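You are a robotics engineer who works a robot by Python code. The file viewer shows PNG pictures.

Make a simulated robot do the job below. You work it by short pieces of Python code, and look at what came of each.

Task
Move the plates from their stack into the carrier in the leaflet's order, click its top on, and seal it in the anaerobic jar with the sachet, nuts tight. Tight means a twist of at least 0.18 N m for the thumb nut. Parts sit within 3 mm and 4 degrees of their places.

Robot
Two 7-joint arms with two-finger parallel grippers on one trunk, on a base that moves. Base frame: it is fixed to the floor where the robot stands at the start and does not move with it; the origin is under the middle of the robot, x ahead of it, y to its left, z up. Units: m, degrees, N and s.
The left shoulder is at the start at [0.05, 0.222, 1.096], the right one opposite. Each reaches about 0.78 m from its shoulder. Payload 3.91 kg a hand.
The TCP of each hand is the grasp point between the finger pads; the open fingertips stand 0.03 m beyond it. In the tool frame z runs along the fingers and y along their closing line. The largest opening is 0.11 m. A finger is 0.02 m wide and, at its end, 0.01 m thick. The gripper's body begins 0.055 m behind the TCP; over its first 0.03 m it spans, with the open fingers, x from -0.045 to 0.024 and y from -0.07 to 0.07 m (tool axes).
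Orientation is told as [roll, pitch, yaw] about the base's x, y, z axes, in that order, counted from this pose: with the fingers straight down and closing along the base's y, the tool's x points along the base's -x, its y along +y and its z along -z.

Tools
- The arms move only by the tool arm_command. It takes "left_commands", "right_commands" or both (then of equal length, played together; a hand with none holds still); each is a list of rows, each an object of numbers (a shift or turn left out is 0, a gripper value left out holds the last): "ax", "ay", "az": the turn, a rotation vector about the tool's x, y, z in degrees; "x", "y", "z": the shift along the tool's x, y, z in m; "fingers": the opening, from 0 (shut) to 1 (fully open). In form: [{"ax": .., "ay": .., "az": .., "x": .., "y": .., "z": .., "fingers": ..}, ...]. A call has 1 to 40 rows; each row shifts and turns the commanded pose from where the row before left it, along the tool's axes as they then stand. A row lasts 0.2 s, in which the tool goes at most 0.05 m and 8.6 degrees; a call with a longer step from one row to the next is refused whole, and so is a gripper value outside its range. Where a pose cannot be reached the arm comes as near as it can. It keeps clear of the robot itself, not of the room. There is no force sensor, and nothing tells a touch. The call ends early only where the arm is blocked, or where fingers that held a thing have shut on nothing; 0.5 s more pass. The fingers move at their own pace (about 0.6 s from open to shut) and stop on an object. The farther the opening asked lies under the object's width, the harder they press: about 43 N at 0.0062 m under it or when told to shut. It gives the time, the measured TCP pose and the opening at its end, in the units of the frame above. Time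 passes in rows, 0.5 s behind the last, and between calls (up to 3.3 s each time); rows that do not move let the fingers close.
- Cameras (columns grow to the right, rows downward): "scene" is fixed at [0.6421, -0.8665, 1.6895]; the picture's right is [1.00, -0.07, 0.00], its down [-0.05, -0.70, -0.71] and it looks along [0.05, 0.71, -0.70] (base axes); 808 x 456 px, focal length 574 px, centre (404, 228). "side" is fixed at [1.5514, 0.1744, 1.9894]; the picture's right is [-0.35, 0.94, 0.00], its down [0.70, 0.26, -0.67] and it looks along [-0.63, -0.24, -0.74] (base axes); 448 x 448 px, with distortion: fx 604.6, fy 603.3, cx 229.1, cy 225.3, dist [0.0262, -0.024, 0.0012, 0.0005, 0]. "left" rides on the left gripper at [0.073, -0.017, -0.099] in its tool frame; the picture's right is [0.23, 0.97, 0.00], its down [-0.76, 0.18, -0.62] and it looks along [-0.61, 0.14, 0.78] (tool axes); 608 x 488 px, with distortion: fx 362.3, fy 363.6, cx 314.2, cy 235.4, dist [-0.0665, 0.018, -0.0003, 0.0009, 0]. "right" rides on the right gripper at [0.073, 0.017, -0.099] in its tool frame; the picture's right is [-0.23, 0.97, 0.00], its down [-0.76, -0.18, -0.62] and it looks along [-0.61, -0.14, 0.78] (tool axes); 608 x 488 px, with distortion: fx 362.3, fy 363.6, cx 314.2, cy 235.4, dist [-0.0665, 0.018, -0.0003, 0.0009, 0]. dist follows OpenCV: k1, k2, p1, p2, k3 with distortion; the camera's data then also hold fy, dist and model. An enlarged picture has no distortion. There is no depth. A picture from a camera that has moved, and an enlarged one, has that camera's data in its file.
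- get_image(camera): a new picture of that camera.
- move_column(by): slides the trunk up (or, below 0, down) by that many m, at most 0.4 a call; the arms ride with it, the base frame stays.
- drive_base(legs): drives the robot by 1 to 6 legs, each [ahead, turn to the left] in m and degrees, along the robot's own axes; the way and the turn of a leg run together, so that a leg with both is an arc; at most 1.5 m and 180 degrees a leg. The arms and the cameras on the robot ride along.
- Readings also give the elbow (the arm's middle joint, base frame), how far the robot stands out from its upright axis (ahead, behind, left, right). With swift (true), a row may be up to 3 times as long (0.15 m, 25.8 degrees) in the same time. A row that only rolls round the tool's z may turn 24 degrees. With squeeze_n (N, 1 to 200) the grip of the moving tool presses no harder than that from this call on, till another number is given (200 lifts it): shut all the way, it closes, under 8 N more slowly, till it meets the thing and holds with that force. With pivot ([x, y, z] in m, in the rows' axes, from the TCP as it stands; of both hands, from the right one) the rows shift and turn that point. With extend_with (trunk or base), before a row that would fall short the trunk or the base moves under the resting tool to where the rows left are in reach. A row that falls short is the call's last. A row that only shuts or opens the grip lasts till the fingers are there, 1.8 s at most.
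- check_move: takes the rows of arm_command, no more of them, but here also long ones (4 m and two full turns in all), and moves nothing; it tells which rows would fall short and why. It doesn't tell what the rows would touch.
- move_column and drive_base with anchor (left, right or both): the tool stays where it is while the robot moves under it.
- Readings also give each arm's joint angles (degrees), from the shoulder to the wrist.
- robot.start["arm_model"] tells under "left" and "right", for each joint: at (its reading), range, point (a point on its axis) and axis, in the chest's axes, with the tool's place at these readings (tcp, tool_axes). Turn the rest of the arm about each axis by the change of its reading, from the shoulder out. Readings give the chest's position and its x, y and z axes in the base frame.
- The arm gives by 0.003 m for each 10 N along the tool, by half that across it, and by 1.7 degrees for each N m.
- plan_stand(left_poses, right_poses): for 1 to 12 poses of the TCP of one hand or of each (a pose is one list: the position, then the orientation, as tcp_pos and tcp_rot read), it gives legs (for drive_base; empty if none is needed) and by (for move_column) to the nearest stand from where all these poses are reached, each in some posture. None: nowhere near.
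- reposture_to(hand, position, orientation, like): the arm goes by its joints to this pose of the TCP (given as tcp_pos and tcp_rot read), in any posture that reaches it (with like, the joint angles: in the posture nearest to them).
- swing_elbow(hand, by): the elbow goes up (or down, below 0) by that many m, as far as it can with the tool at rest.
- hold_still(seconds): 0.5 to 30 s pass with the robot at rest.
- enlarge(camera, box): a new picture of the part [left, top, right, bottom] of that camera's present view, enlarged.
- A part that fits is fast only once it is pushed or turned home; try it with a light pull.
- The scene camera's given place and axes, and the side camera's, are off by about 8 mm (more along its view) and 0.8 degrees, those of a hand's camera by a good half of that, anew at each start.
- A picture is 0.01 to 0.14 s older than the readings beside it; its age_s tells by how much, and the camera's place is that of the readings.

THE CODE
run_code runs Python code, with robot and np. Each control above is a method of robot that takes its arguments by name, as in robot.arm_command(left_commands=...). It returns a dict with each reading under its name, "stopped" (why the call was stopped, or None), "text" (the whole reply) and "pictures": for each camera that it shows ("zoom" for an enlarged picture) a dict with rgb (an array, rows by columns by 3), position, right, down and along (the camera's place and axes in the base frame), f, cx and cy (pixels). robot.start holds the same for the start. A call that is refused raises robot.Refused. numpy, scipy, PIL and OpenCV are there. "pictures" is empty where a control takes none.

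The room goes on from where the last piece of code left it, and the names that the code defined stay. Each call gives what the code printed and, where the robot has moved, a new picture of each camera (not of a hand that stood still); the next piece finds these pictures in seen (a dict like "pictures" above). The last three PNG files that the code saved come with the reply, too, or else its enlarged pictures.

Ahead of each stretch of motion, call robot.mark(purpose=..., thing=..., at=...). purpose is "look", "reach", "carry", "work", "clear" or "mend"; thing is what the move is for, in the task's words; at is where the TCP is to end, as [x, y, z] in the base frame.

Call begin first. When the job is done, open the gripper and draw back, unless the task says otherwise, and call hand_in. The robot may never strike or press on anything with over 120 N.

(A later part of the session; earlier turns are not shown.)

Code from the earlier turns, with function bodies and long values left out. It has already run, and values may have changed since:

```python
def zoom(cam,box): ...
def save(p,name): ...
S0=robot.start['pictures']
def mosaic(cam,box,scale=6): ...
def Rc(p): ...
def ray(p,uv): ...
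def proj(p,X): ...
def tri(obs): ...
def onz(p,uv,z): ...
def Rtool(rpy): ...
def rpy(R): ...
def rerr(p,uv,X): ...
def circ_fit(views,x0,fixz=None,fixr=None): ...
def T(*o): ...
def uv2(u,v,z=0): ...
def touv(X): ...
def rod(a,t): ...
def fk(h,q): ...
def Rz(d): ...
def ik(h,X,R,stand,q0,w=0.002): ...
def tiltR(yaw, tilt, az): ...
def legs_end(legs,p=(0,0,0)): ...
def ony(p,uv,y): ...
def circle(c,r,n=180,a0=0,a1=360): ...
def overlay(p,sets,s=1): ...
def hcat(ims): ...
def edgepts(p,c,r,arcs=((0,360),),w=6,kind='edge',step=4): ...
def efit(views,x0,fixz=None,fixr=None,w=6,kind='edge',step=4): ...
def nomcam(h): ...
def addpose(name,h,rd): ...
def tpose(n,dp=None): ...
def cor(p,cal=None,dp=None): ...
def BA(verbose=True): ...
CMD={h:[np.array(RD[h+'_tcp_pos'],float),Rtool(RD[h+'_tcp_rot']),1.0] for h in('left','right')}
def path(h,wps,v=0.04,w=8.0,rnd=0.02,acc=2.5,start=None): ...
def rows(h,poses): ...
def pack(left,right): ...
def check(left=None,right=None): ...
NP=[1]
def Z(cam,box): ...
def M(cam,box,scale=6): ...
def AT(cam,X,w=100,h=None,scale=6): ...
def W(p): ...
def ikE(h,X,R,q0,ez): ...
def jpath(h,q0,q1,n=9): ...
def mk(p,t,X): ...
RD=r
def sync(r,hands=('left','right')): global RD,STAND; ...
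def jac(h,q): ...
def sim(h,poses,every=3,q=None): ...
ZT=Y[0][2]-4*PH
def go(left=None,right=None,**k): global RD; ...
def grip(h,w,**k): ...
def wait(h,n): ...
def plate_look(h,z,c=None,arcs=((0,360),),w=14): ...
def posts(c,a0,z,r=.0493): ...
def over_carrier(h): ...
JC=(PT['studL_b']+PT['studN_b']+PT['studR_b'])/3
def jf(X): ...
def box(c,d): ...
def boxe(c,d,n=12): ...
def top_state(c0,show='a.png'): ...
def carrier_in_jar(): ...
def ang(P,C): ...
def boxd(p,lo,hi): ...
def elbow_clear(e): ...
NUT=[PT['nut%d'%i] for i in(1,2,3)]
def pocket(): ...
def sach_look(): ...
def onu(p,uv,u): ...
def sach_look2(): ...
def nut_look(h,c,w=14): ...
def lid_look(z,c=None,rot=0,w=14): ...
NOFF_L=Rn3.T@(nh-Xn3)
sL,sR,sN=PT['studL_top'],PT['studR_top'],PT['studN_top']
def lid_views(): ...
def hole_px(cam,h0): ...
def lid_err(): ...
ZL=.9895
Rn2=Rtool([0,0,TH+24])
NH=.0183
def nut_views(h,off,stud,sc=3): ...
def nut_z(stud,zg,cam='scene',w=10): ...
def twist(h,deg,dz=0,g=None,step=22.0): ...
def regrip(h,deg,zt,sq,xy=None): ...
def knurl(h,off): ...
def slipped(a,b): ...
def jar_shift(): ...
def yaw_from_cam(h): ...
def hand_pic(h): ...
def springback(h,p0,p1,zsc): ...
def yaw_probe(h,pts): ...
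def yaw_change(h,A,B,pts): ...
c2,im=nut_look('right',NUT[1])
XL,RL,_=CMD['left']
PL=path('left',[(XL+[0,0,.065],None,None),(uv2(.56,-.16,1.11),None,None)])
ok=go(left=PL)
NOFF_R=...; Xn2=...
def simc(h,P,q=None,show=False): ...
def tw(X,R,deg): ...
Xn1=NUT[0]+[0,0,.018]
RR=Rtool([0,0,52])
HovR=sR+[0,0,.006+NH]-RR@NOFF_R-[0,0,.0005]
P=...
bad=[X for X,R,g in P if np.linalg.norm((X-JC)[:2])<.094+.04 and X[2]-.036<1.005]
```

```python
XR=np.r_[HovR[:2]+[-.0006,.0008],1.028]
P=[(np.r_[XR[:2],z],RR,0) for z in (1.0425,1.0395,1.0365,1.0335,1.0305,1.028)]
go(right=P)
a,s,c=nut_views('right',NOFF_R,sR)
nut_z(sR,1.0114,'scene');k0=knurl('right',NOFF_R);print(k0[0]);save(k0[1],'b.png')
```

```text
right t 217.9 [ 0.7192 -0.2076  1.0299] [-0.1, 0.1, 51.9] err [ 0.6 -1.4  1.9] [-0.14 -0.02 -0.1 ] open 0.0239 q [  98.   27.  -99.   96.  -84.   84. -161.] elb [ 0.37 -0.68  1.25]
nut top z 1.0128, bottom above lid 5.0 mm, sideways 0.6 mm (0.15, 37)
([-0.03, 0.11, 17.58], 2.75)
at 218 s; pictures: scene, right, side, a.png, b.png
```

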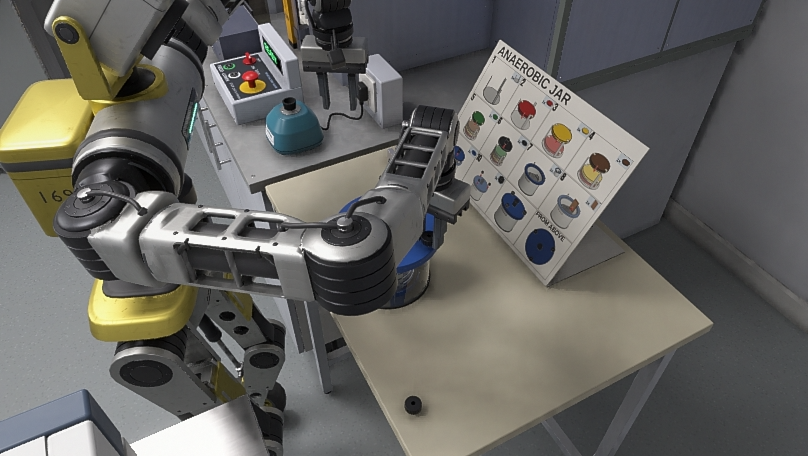

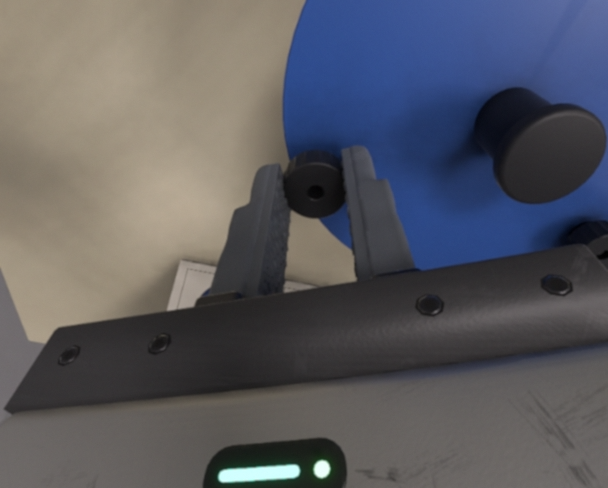

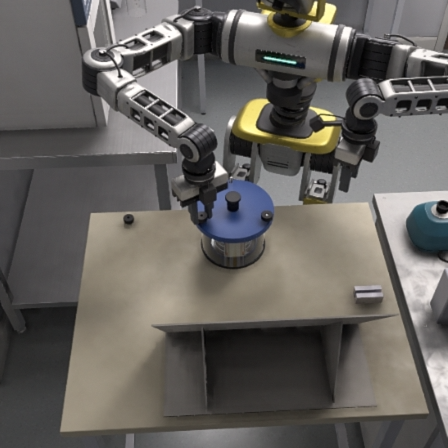

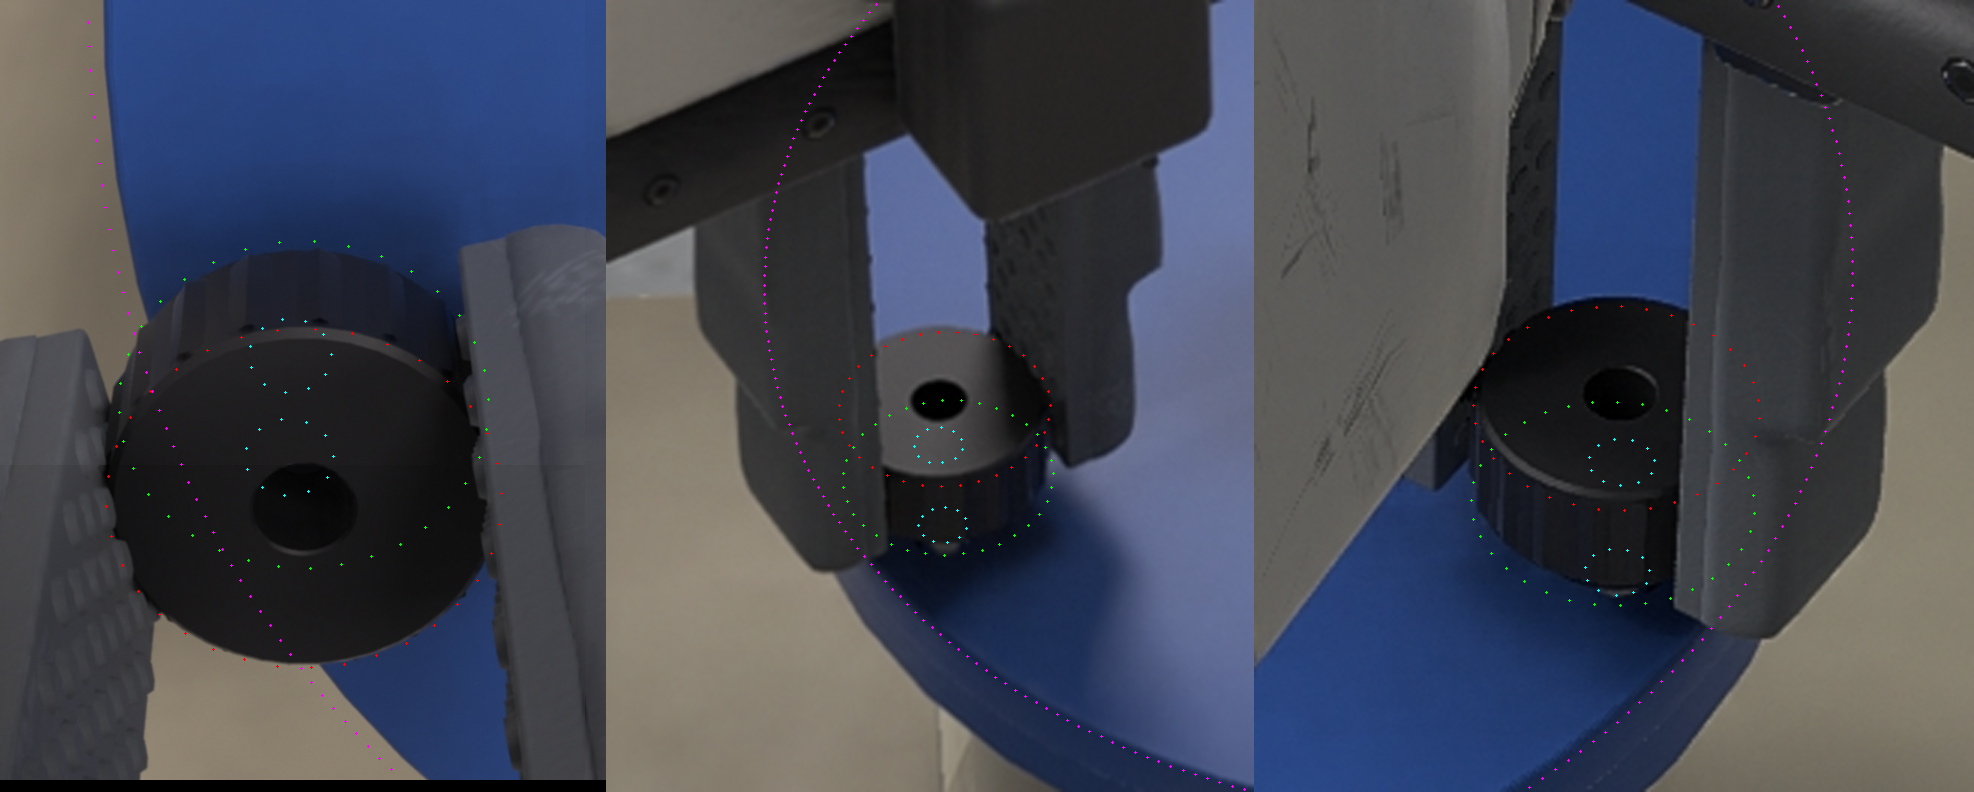

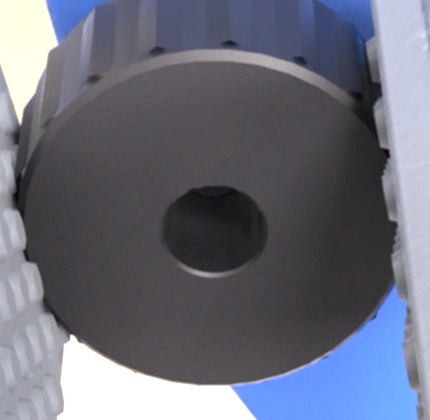

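```python
mk('work','thumb nut',sR+[0,0,.0215])
ok=go(right=twist('right',-326,dz=-.0017))
nut_z(sR,1.011,'scene');k1=knurl('right',NOFF_R);print(k1[0],slipped(k0,k1));save(hcat([k0[1],k1[1]]),'b.png')
a,s,c=nut_views('right',NOFF_R,sR)
```

```text
right t 221.5 [ 0.7191 -0.2075  1.0281] [-0.2, 0.1, 86.1] err [ 0.5 -1.3  1.8] [-0.11 -0.19  0.1 ] open 0.0239 q [ 110.   23. -117.   96.  -72.   71.  162.] elb [ 0.37 -0.66  1.31]
nut top z 1.0108, bottom above lid 3.0 mm, sideways 0.4 mm (0.08, 37)
([-0.1, -0.02, 17.58], 2.5) 0.25
at 222 s; pictures: scene, right, side, b.png, a.png
```

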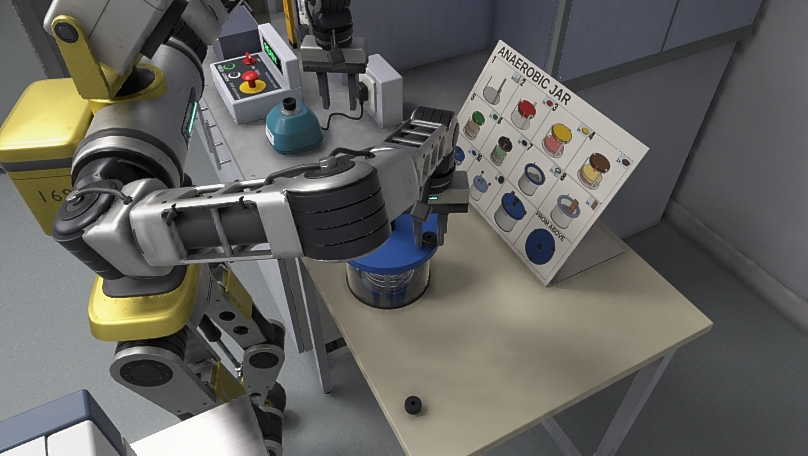

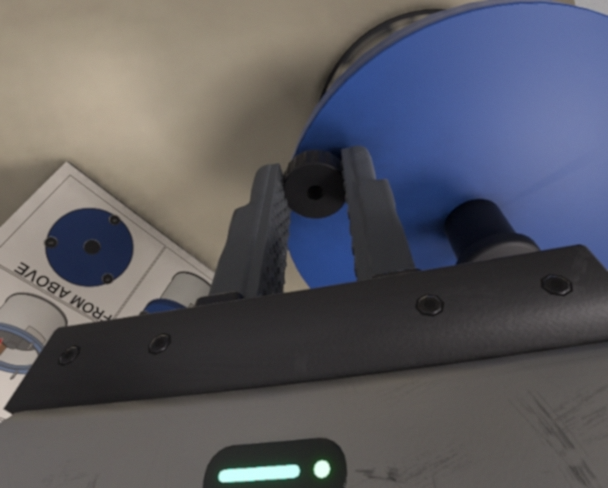

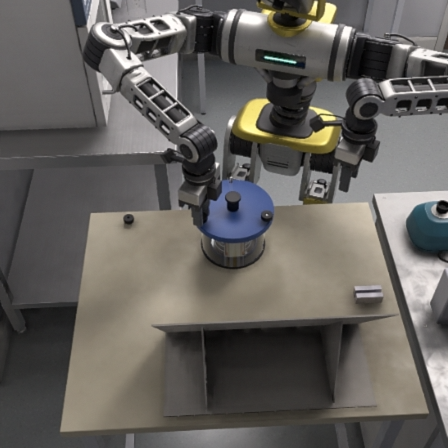

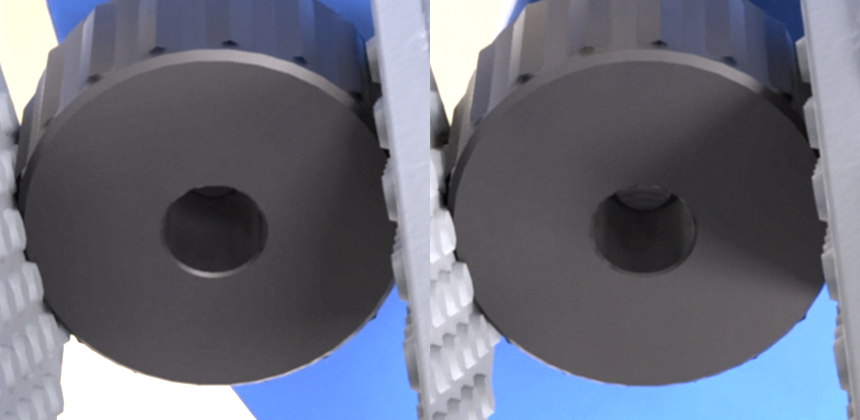

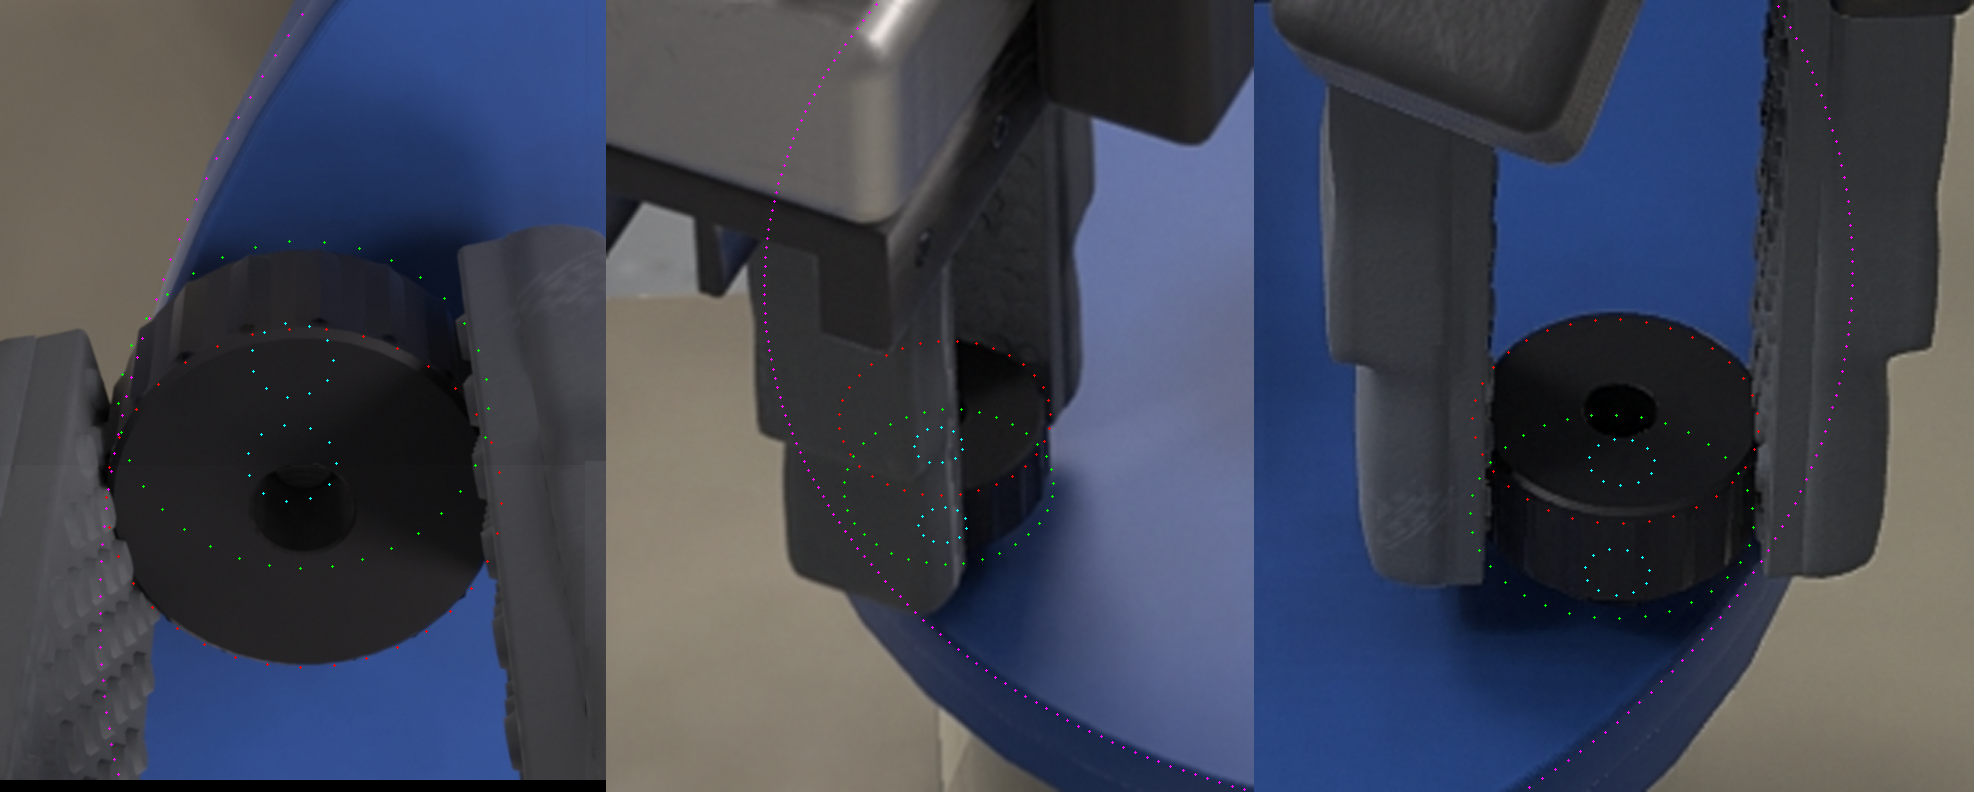

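```python
for i in range(2):
    if not regrip('right',328,CMD['right'][0][2],18,xy=sR[:2]+[-.0004,.0004]): break
    ka=knurl('right',NOFF_R)
    if not go(right=twist('right',-328,dz=-.0009)): break
    kb=knurl('right',NOFF_R);print(ka[0],kb[0],slipped(ka,kb));nut_z(sR,1.0098-.0009*i,'scene')
    if slipped(ka,kb)>3.3: break
save(hcat([ka[1],kb[1]]),'b.png')
a,s,c=nut_views('right',NOFF_R,sR)
```

```text
right t 226.3 [ 0.7196 -0.2075  1.0266] [0.3, -0.1, 54.0] err [ 0.8 -0.9  0.3] [0.26 0.18 0.  ] open 0.0245 q [  97.   27.  -98.   96.  -84.   84. -163.] elb [ 0.36 -0.68  1.25]
right t 230.0 [ 0.7195 -0.208   1.0257] [-0.1, 0.0, 86.0] err [ 0.7 -1.4  0.3] [-0.01 -0.1   0.  ] open 0.024 q [ 110.   23. -116.   96.  -73.   71.  163.] elb [ 0.36 -0.66  1.3 ]
([-1.08, -0.09, 17.58], 15.0) ([-1.06, -0.26, 17.58], 15.75) 0.75
nut top z 1.0098, bottom above lid 2.0 mm, sideways 0.4 mm (0.08, 37)
right t 234.9 [ 0.7191 -0.2081  1.0255] [0.0, 0.2, 54.2] err [ 0.3 -1.5  0.1] [-0.16  0.12  0.2 ] open 0.0247 q [  97.   27.  -99.   96.  -84.   84. -163.] elb [ 0.36 -0.67  1.24]
right t 238.5 [ 0.7191 -0.2067  1.0246] [-0.1, 0.1, 86.1] err [ 0.3 -0.1  0.1] [-0.11 -0.09  0.1 ] open 0.024 q [ 110.   24. -116.   96.  -73.   72.  163.] elb [ 0.37 -0.66  1.3 ]
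([-1.48, -0.18, 17.58], 7.0) ([-0.96, -0.26, 17.58], 12.5) 5.5
nut top z 1.0090, bottom above lid 1.2 mm, sideways 0.3 mm (0.14, 37)
at 239 s; pictures: scene, right, side, b.png, a.png
```

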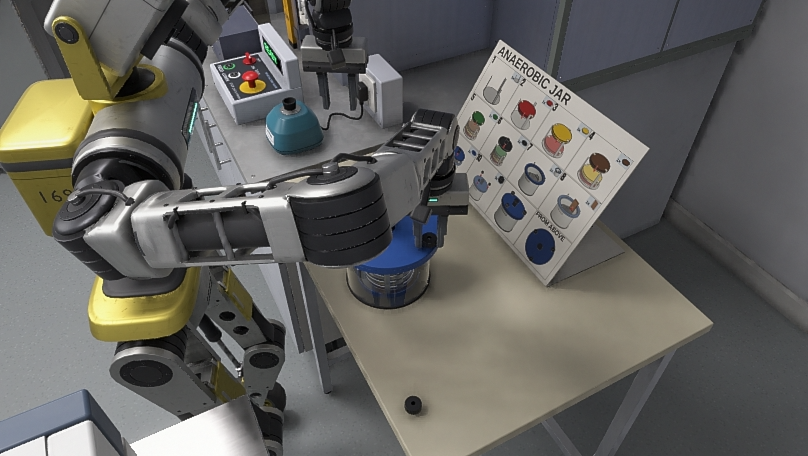

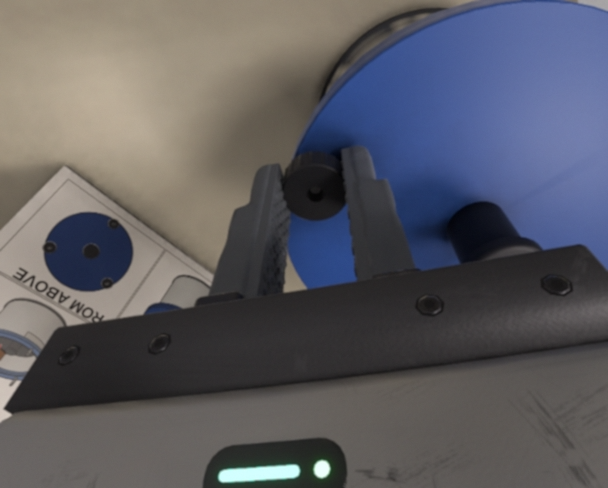

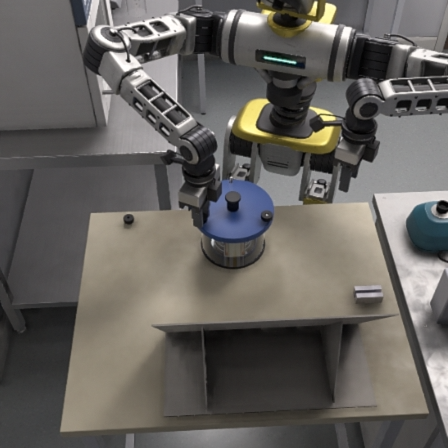

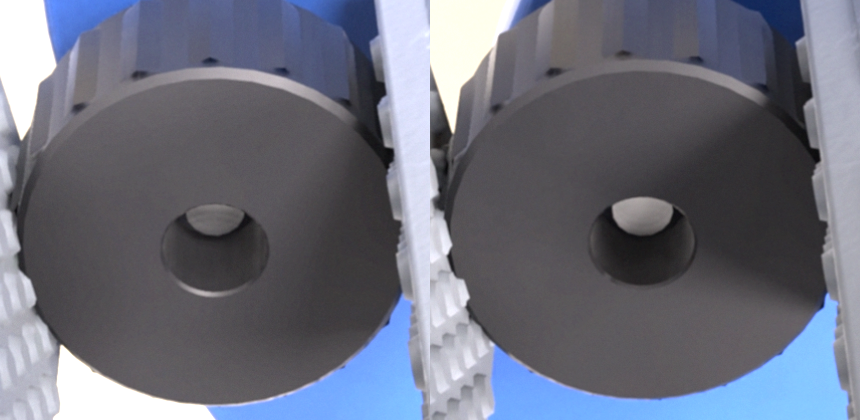

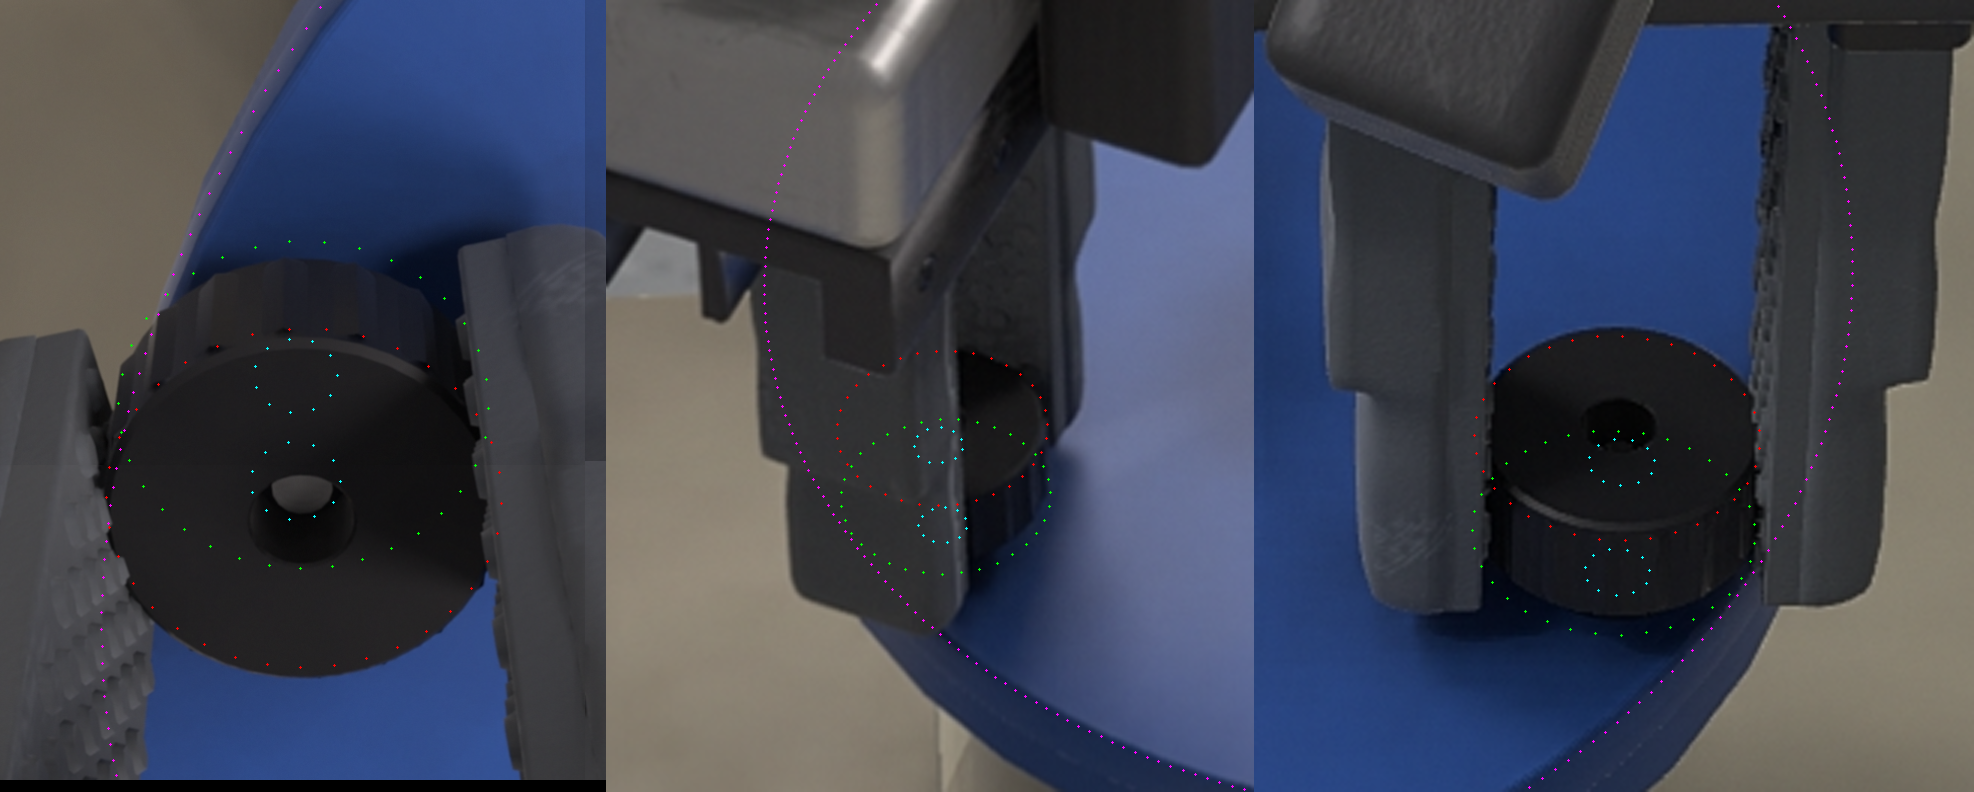

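```python
if regrip('right',328,1.0254,18):
    ka=knurl('right',NOFF_R)
    go(right=twist('right',-328,dz=-.0009))
    kb=knurl('right',NOFF_R);print(ka[0],kb[0],slipped(ka,kb));nut_z(sR,1.008,'scene')
    save(hcat([ka[1],kb[1]]),'b.png')
X,R,_=CMD['right']
for back in (0,60,100):
    R1=Rz(back)@R
    P=path('right',[(X+[0,0,.045],None,None),(Xn1+[0,0,.14]+.05*uv2(1,1),Rz(back/2)@R,None),(Xn1+[0,0,.02],R1,None),(Xn1,None,None)],start=(X,R,0))
    print(' back',back);q1=simc('right',P,None,True)
```

```text
right t 243.3 [ 0.7181 -0.2063  1.0269] [0.2, -0.1, 54.2] err [-0.7  0.3  1.5] [0.2 0.1 0.2] open 0.0246 q [  97.   27.  -99.   96.  -84.   84. -163.] elb [ 0.37 -0.68  1.25]
right t 247.1 [ 0.7192 -0.2062  1.0263] [-0.1, 0.0, 86.0] err [0.4 0.4 1.8] [-0.01 -0.1   0.  ] open 0.024 q [ 109.   24. -115.   96.  -74.   72.  163.] elb [ 0.36 -0.66  1.3 ]
([0.65, 0.1, 17.58], 4.0) ([0.44, -0.1, 17.58], 8.25) 4.25
nut top z 1.0080, bottom above lid 0.2 mm, sideways 0.3 mm (0.14, 33)
 back 0
  q [ 101.   59. -130.  108.  -94.   59.  146.] elbow [ 0.218 -0.762  1.234] min clear 0.011 [0.172 0.165 0.146 0.119 0.089 0.061 0.039 0.025 0.016 0.011 0.011 0.013]
 back 60
  q [  99.   60. -127.  108.  -96.   61.   85.] elbow [ 0.215 -0.763  1.228] min clear 0.008 [0.172 0.164 0.145 0.116 0.085 0.057 0.036 0.023 0.013 0.008 0.008 0.01 ]
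 back 100
  q [  97.   61. -125.  108.  -96.   62.   45.] elbow [ 0.213 -0.764  1.224] min clear 0.005 [0.172 0.166 0.153 0.135 0.115 0.095 0.075 0.057 0.042 0.032 0.025 0.018 0.012 0.006 0.005 0.006 0.008]
at 247 s; pictures: scene, side, b.png
```

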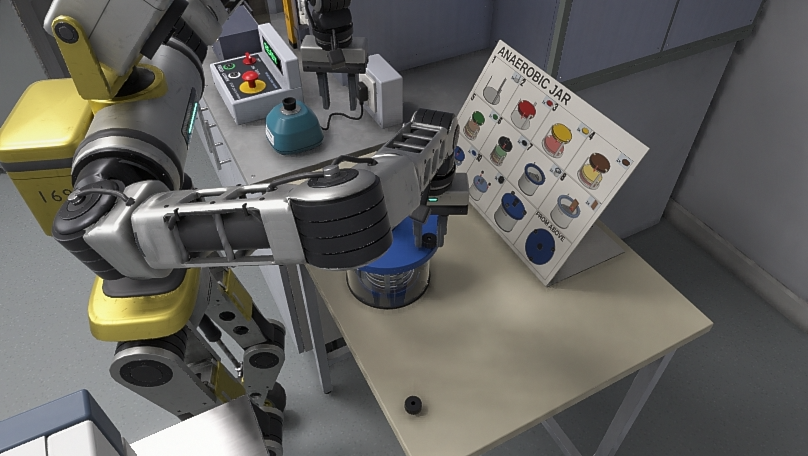

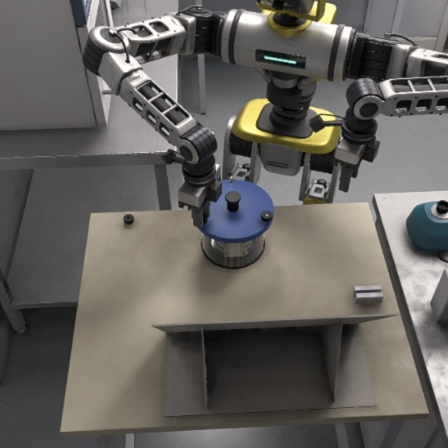

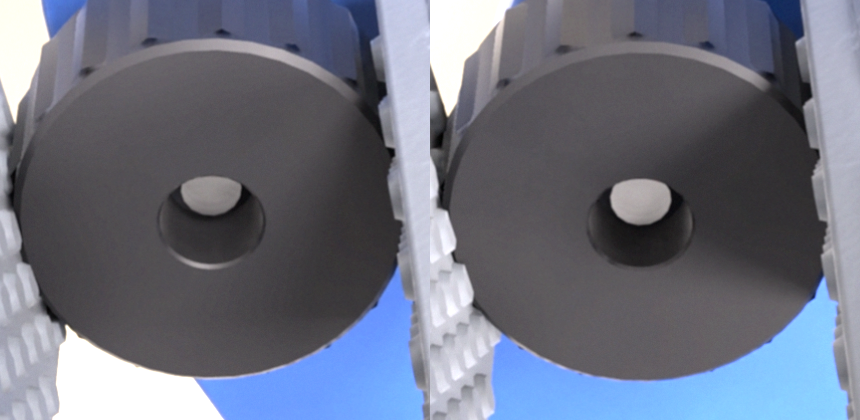

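```python
import cv2
def jar_ref(pts): return [AT('side',p,24,24,6) for p in pts]
def jar_cmp(A,pts):
    out=[]
    for a,b in zip(A,jar_ref(pts)):
        ga=a['rgb'].mean(2).astype(np.float32);gb=b['rgb'].mean(2).astype(np.float32)
        (dx,dy),r=cv2.phaseCorrelate(ga-ga.mean(),gb-gb.mean(),cv2.createHanningWindow(ga.shape[::-1],cv2.CV_32F))
        out.append((round(dx*.37,2),round(dy*.37,2),round(r,2)))
    return out
J0=jar_ref([sL,sN-[0,0,.005]])
ks=[]
if regrip('right',235,1.0245,25):
    ks.append(knurl('right',NOFF_R))
    P=twist('right',-140,dz=-.0004);X,R,g=P[-1]
    P+=[(X,Rz(-12)@R,g),(X,Rz(-20)@R,g)]
    go(right=P);ks.append(knurl('right',NOFF_R));print([k[0] for k in ks],jar_cmp(J0,[sL,sN-[0,0,.005]]))
    X,R,g=CMD['right']
    go(right=[(X,Rz(-7)@R,g),(X,Rz(-13)@R,g)]);ks.append(knurl('right',NOFF_R));print([k[0] for k in ks],jar_cmp(J0,[sL,sN-[0,0,.005]]))
    save(hcat([k[1] for k in ks]),'b.png')
```

```text
right t 250.9 [ 0.719  -0.207   1.0253] [0.2, -0.1, -38.6] err [ 0.2 -0.4  0.8] [ 0.09 -0.2   0.4 ] open 0.025 q [  99.   27. -102.   96.  -83.   82.  -70.] elb [ 0.37 -0.67  1.26]
right t 253.5 [ 0.7202 -0.2065  1.0246] [0.1, -0.1, 161.1] err [1.4 0.1 0.5] [-0.06  0.13  0.1 ] open 0.0249 q [ 105.   25. -110.   95.  -77.   76.   89.] elb [ 0.37 -0.67  1.28]
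[([0.04, -0.15, 17.58], 13.25), ([-1.42, -0.16, 17.58], 10.75)] [(-0.3, 0.06, 0.93), (0.15, -0.02, 0.86)]
right t 254.5 [ 0.7175 -0.206   1.0248] [0.2, -0.2, 148.4] err [-1.3  0.6  0.7] [-0.06  0.28  0.4 ] open 0.024 q [ 106.   25. -111.   96.  -76.   75.  101.] elb [ 0.37 -0.67  1.28]
[([0.04, -0.15, 17.58], 13.25), ([-1.42, -0.16, 17.58], 10.75), ([0.63, -0.13, 17.58], 10.0)] [(-0.29, 0.06, 0.92), (0.17, -0.03, 0.9)]
at 255 s; pictures: scene, right, side, b.png
```

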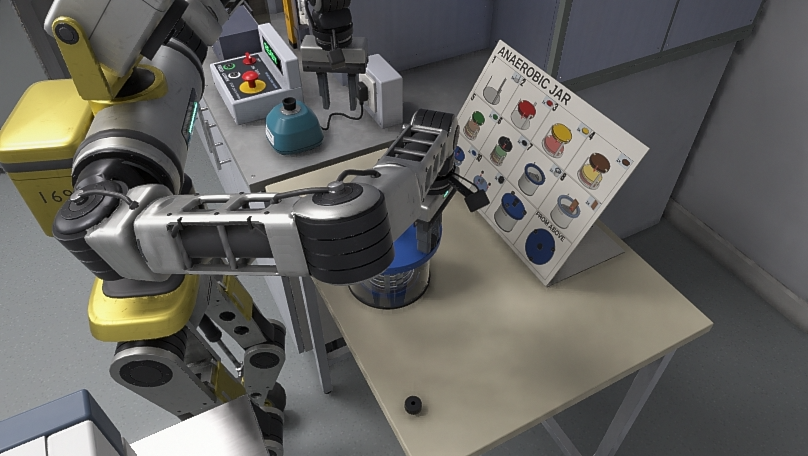

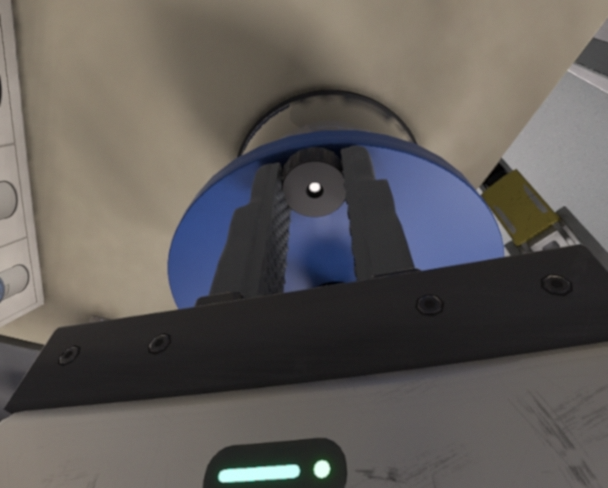

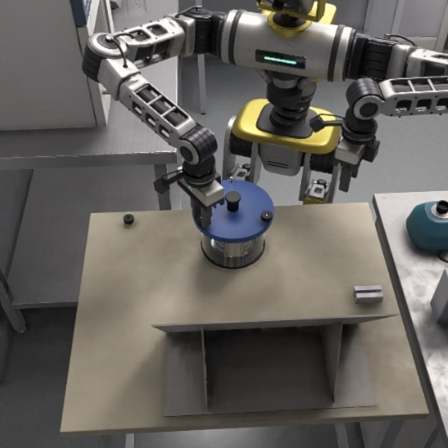

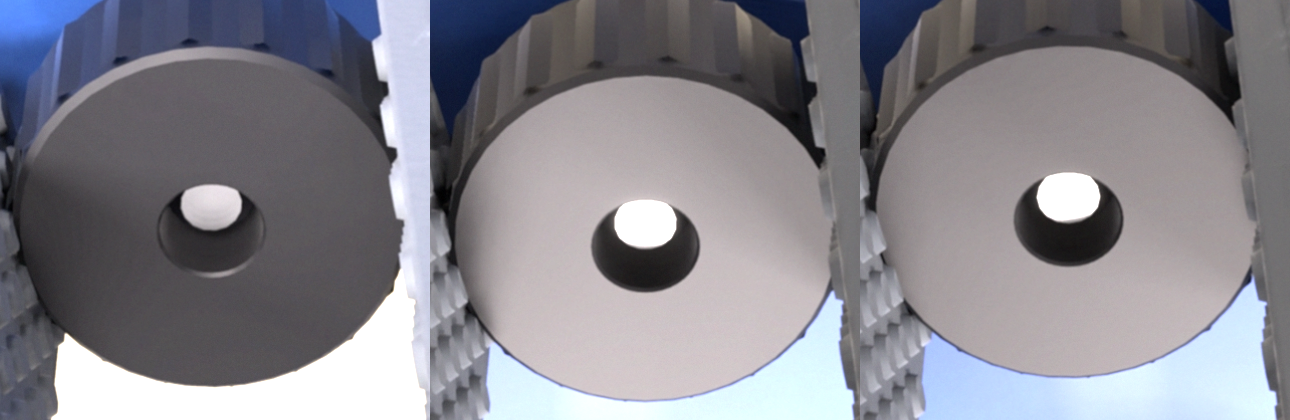

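```python
nut_z(sR,1.0076,'side')
```

```text
nut top z 1.0069, bottom above lid -0.9 mm, sideways 2.7 mm (0.47, 33)
at 255 s; pictures: 1024_zoom.png
```

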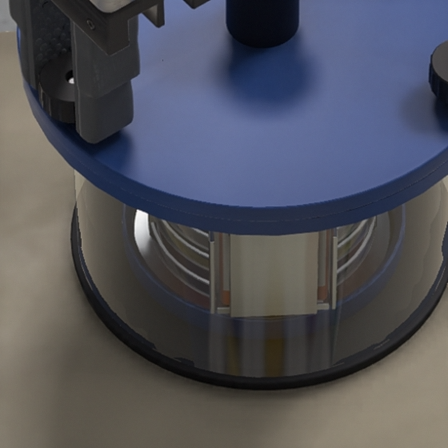

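```python
X,R,g=CMD['right']
go(right=[(X,R,g),(X,Rz(-3.5)@R,g),(X,Rz(-7)@R,g)],squeeze_n=34);ks.append(knurl('right',NOFF_R));print([k[0] for k in ks],jar_cmp(J0,[sL,sN-[0,0,.005]]))
save(hcat([k[1] for k in ks[-2:]]),'b.png')
p=dict(S0['right']);p['pose']='R'+str(NP[0])
PTS=[onz(cor(p),u_,z) for u_,z in (((42,300),ZT+.005),((28,185),ZT+.02),((250,135),ZT+.005),((405,125),ZT+.005),((500,250),ZL),((170,260),ZL))]
A=yaw_probe('right',PTS);save(hcat([a['rgb'] for a in A]),'a.png')
```

```text
right t 256.0 [ 0.7175 -0.2059  1.0248] [0.1, 0.0, 141.4] err [-1.3  0.7  0.7] [-0.08  0.06  0.4 ] open 0.0238 q [ 106.   25. -111.   96.  -76.   75.  108.] elb [ 0.37 -0.67  1.29]
[([0.04, -0.15, 17.58], 13.25), ([-1.42, -0.16, 17.58], 10.75), ([0.63, -0.13, 17.58], 10.0), ([0.59, -0.16, 17.58], 11.0)] [(-0.28, 0.06, 0.94), (0.17, -0.03, 0.9)]
at 256 s; pictures: scene, right, side, b.png, a.png
```

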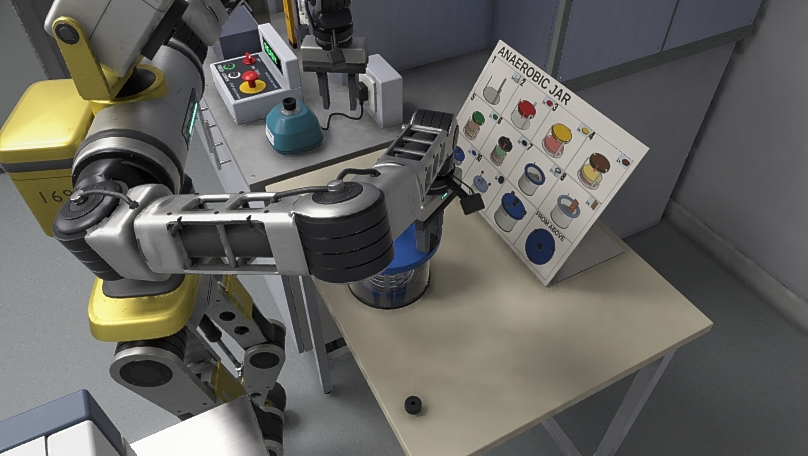

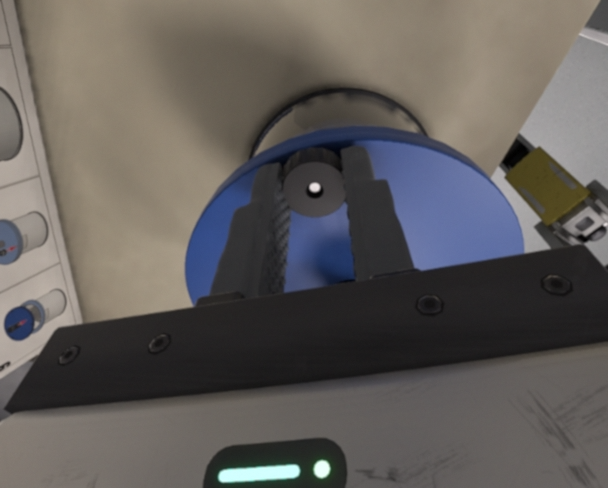

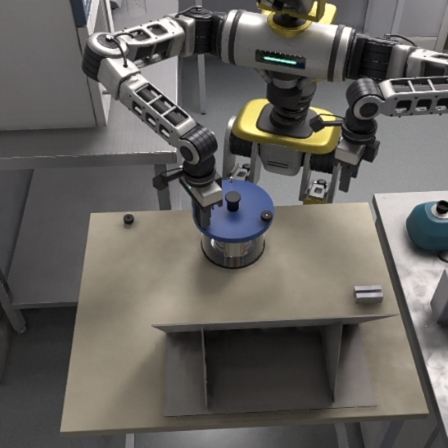

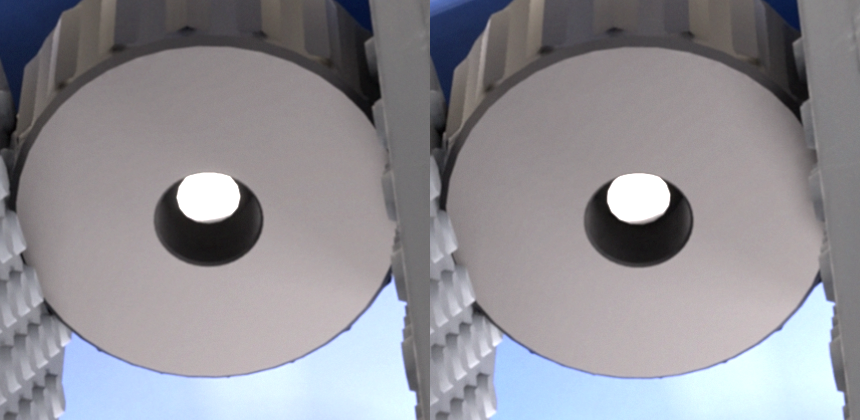

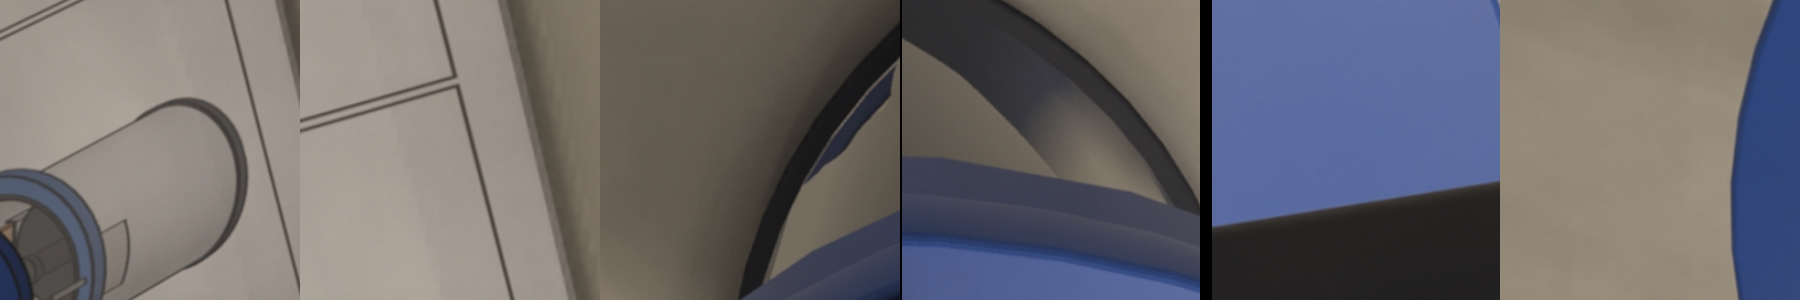

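```python
X,R,g=CMD['right']
go(right=[(X,Rz(-4.5)@R,g),(X,Rz(-9)@R,g)]);ks.append(knurl('right',NOFF_R));print([k[0] for k in ks[-2:]],jar_cmp(J0,[sL,sN-[0,0,.005]]))
save(hcat([k[1] for k in ks[-3:]]),'b.png')
```

```text
right t 256.8 [ 0.7179 -0.2061  1.0248] [0.0, -0.1, 132.9] err [-0.9  0.5  0.7] [0.07 0.07 0.9 ] open 0.0238 q [ 106.   25. -111.   96.  -76.   75.  117.] elb [ 0.37 -0.67  1.29]
[([0.59, -0.16, 17.58], 11.0), ([0.29, -0.15, 17.58], 12.75)] [(-0.3, 0.08, 0.93), (0.18, -0.02, 0.87)]
at 257 s; pictures: scene, right, side, b.png
```

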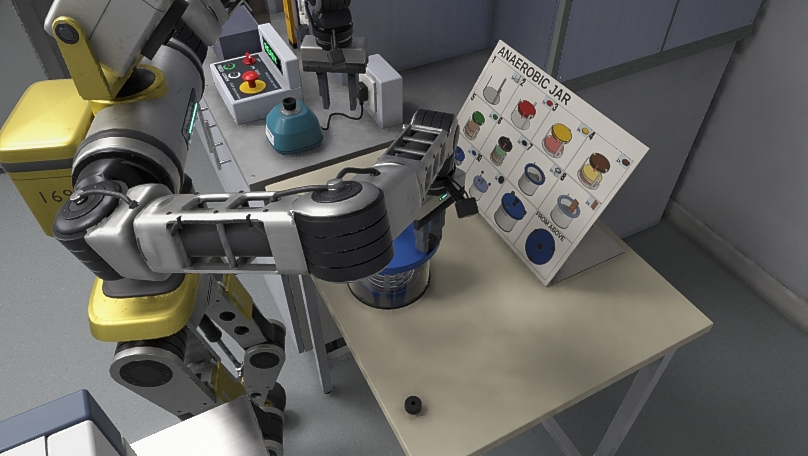

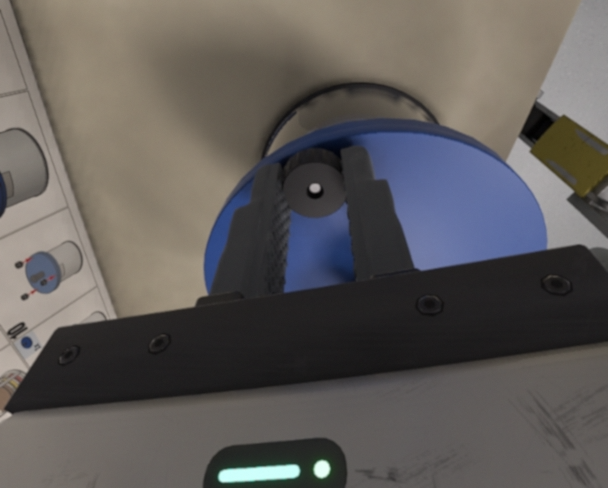

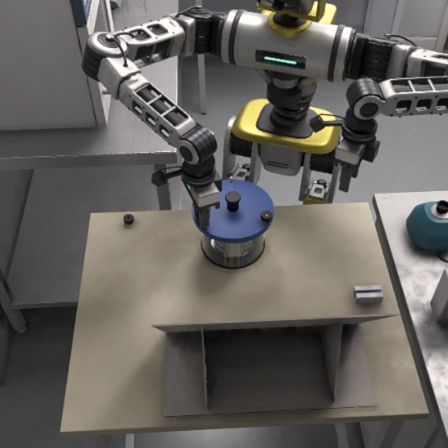

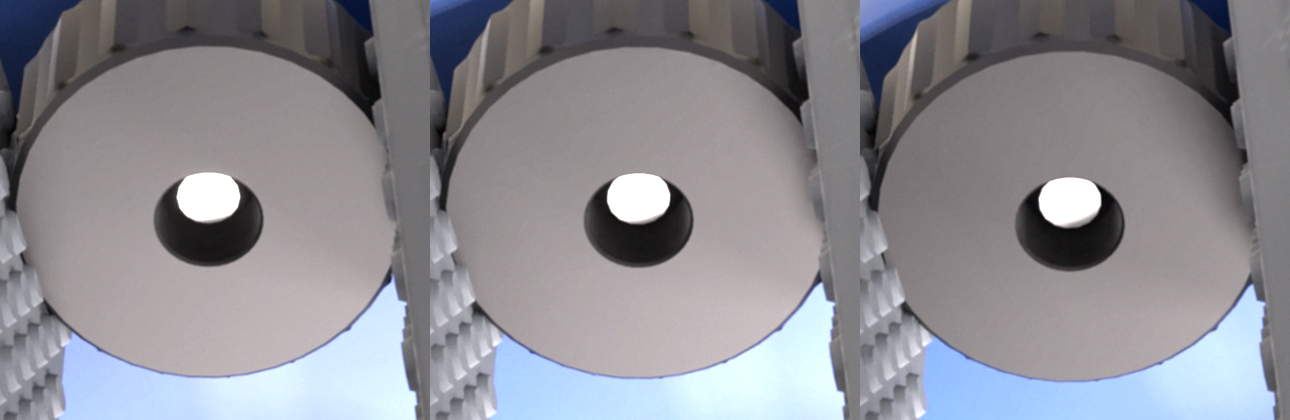

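```python
p=dict(S0['right']);p['pose']='R'+str(NP[0])
PTS=[onz(cor(p),u_,z) for u_,z in (((75,300),ZT+.012),((35,170),ZT+.015),((285,120),ZT+.06),((420,118),ZT+.06),((560,150),0.25))]
A=yaw_probe('right',PTS)
mk('clear','thumb nut',CMD['right'][0]+[0,0,.045])
grip('right',.04)
B=yaw_probe('right',PTS)
print(yaw_change('right',A[:4],B[:4],PTS[:4]),yaw_change('right',A,B,PTS))
save(np.vstack([hcat([a['rgb'] for a in A]),hcat([a['rgb'] for a in B])]),'a.png')
```

```text
right t 257.4 [ 0.719  -0.2083  1.0249] [0.0, -0.1, 132.4] err [ 0.2 -1.7  0.8] [0.07 0.07 0.4 ] open 0.0398 q [ 106.   25. -112.   96.  -76.   75.  117.] elb [ 0.37 -0.67  1.29]
(np.float64(-1.001), array([ 1.63, -1.13])) (np.float64(-0.981), array([ 1.45, -1.2 ]))
at 257 s; pictures: scene, right, side, a.png
```

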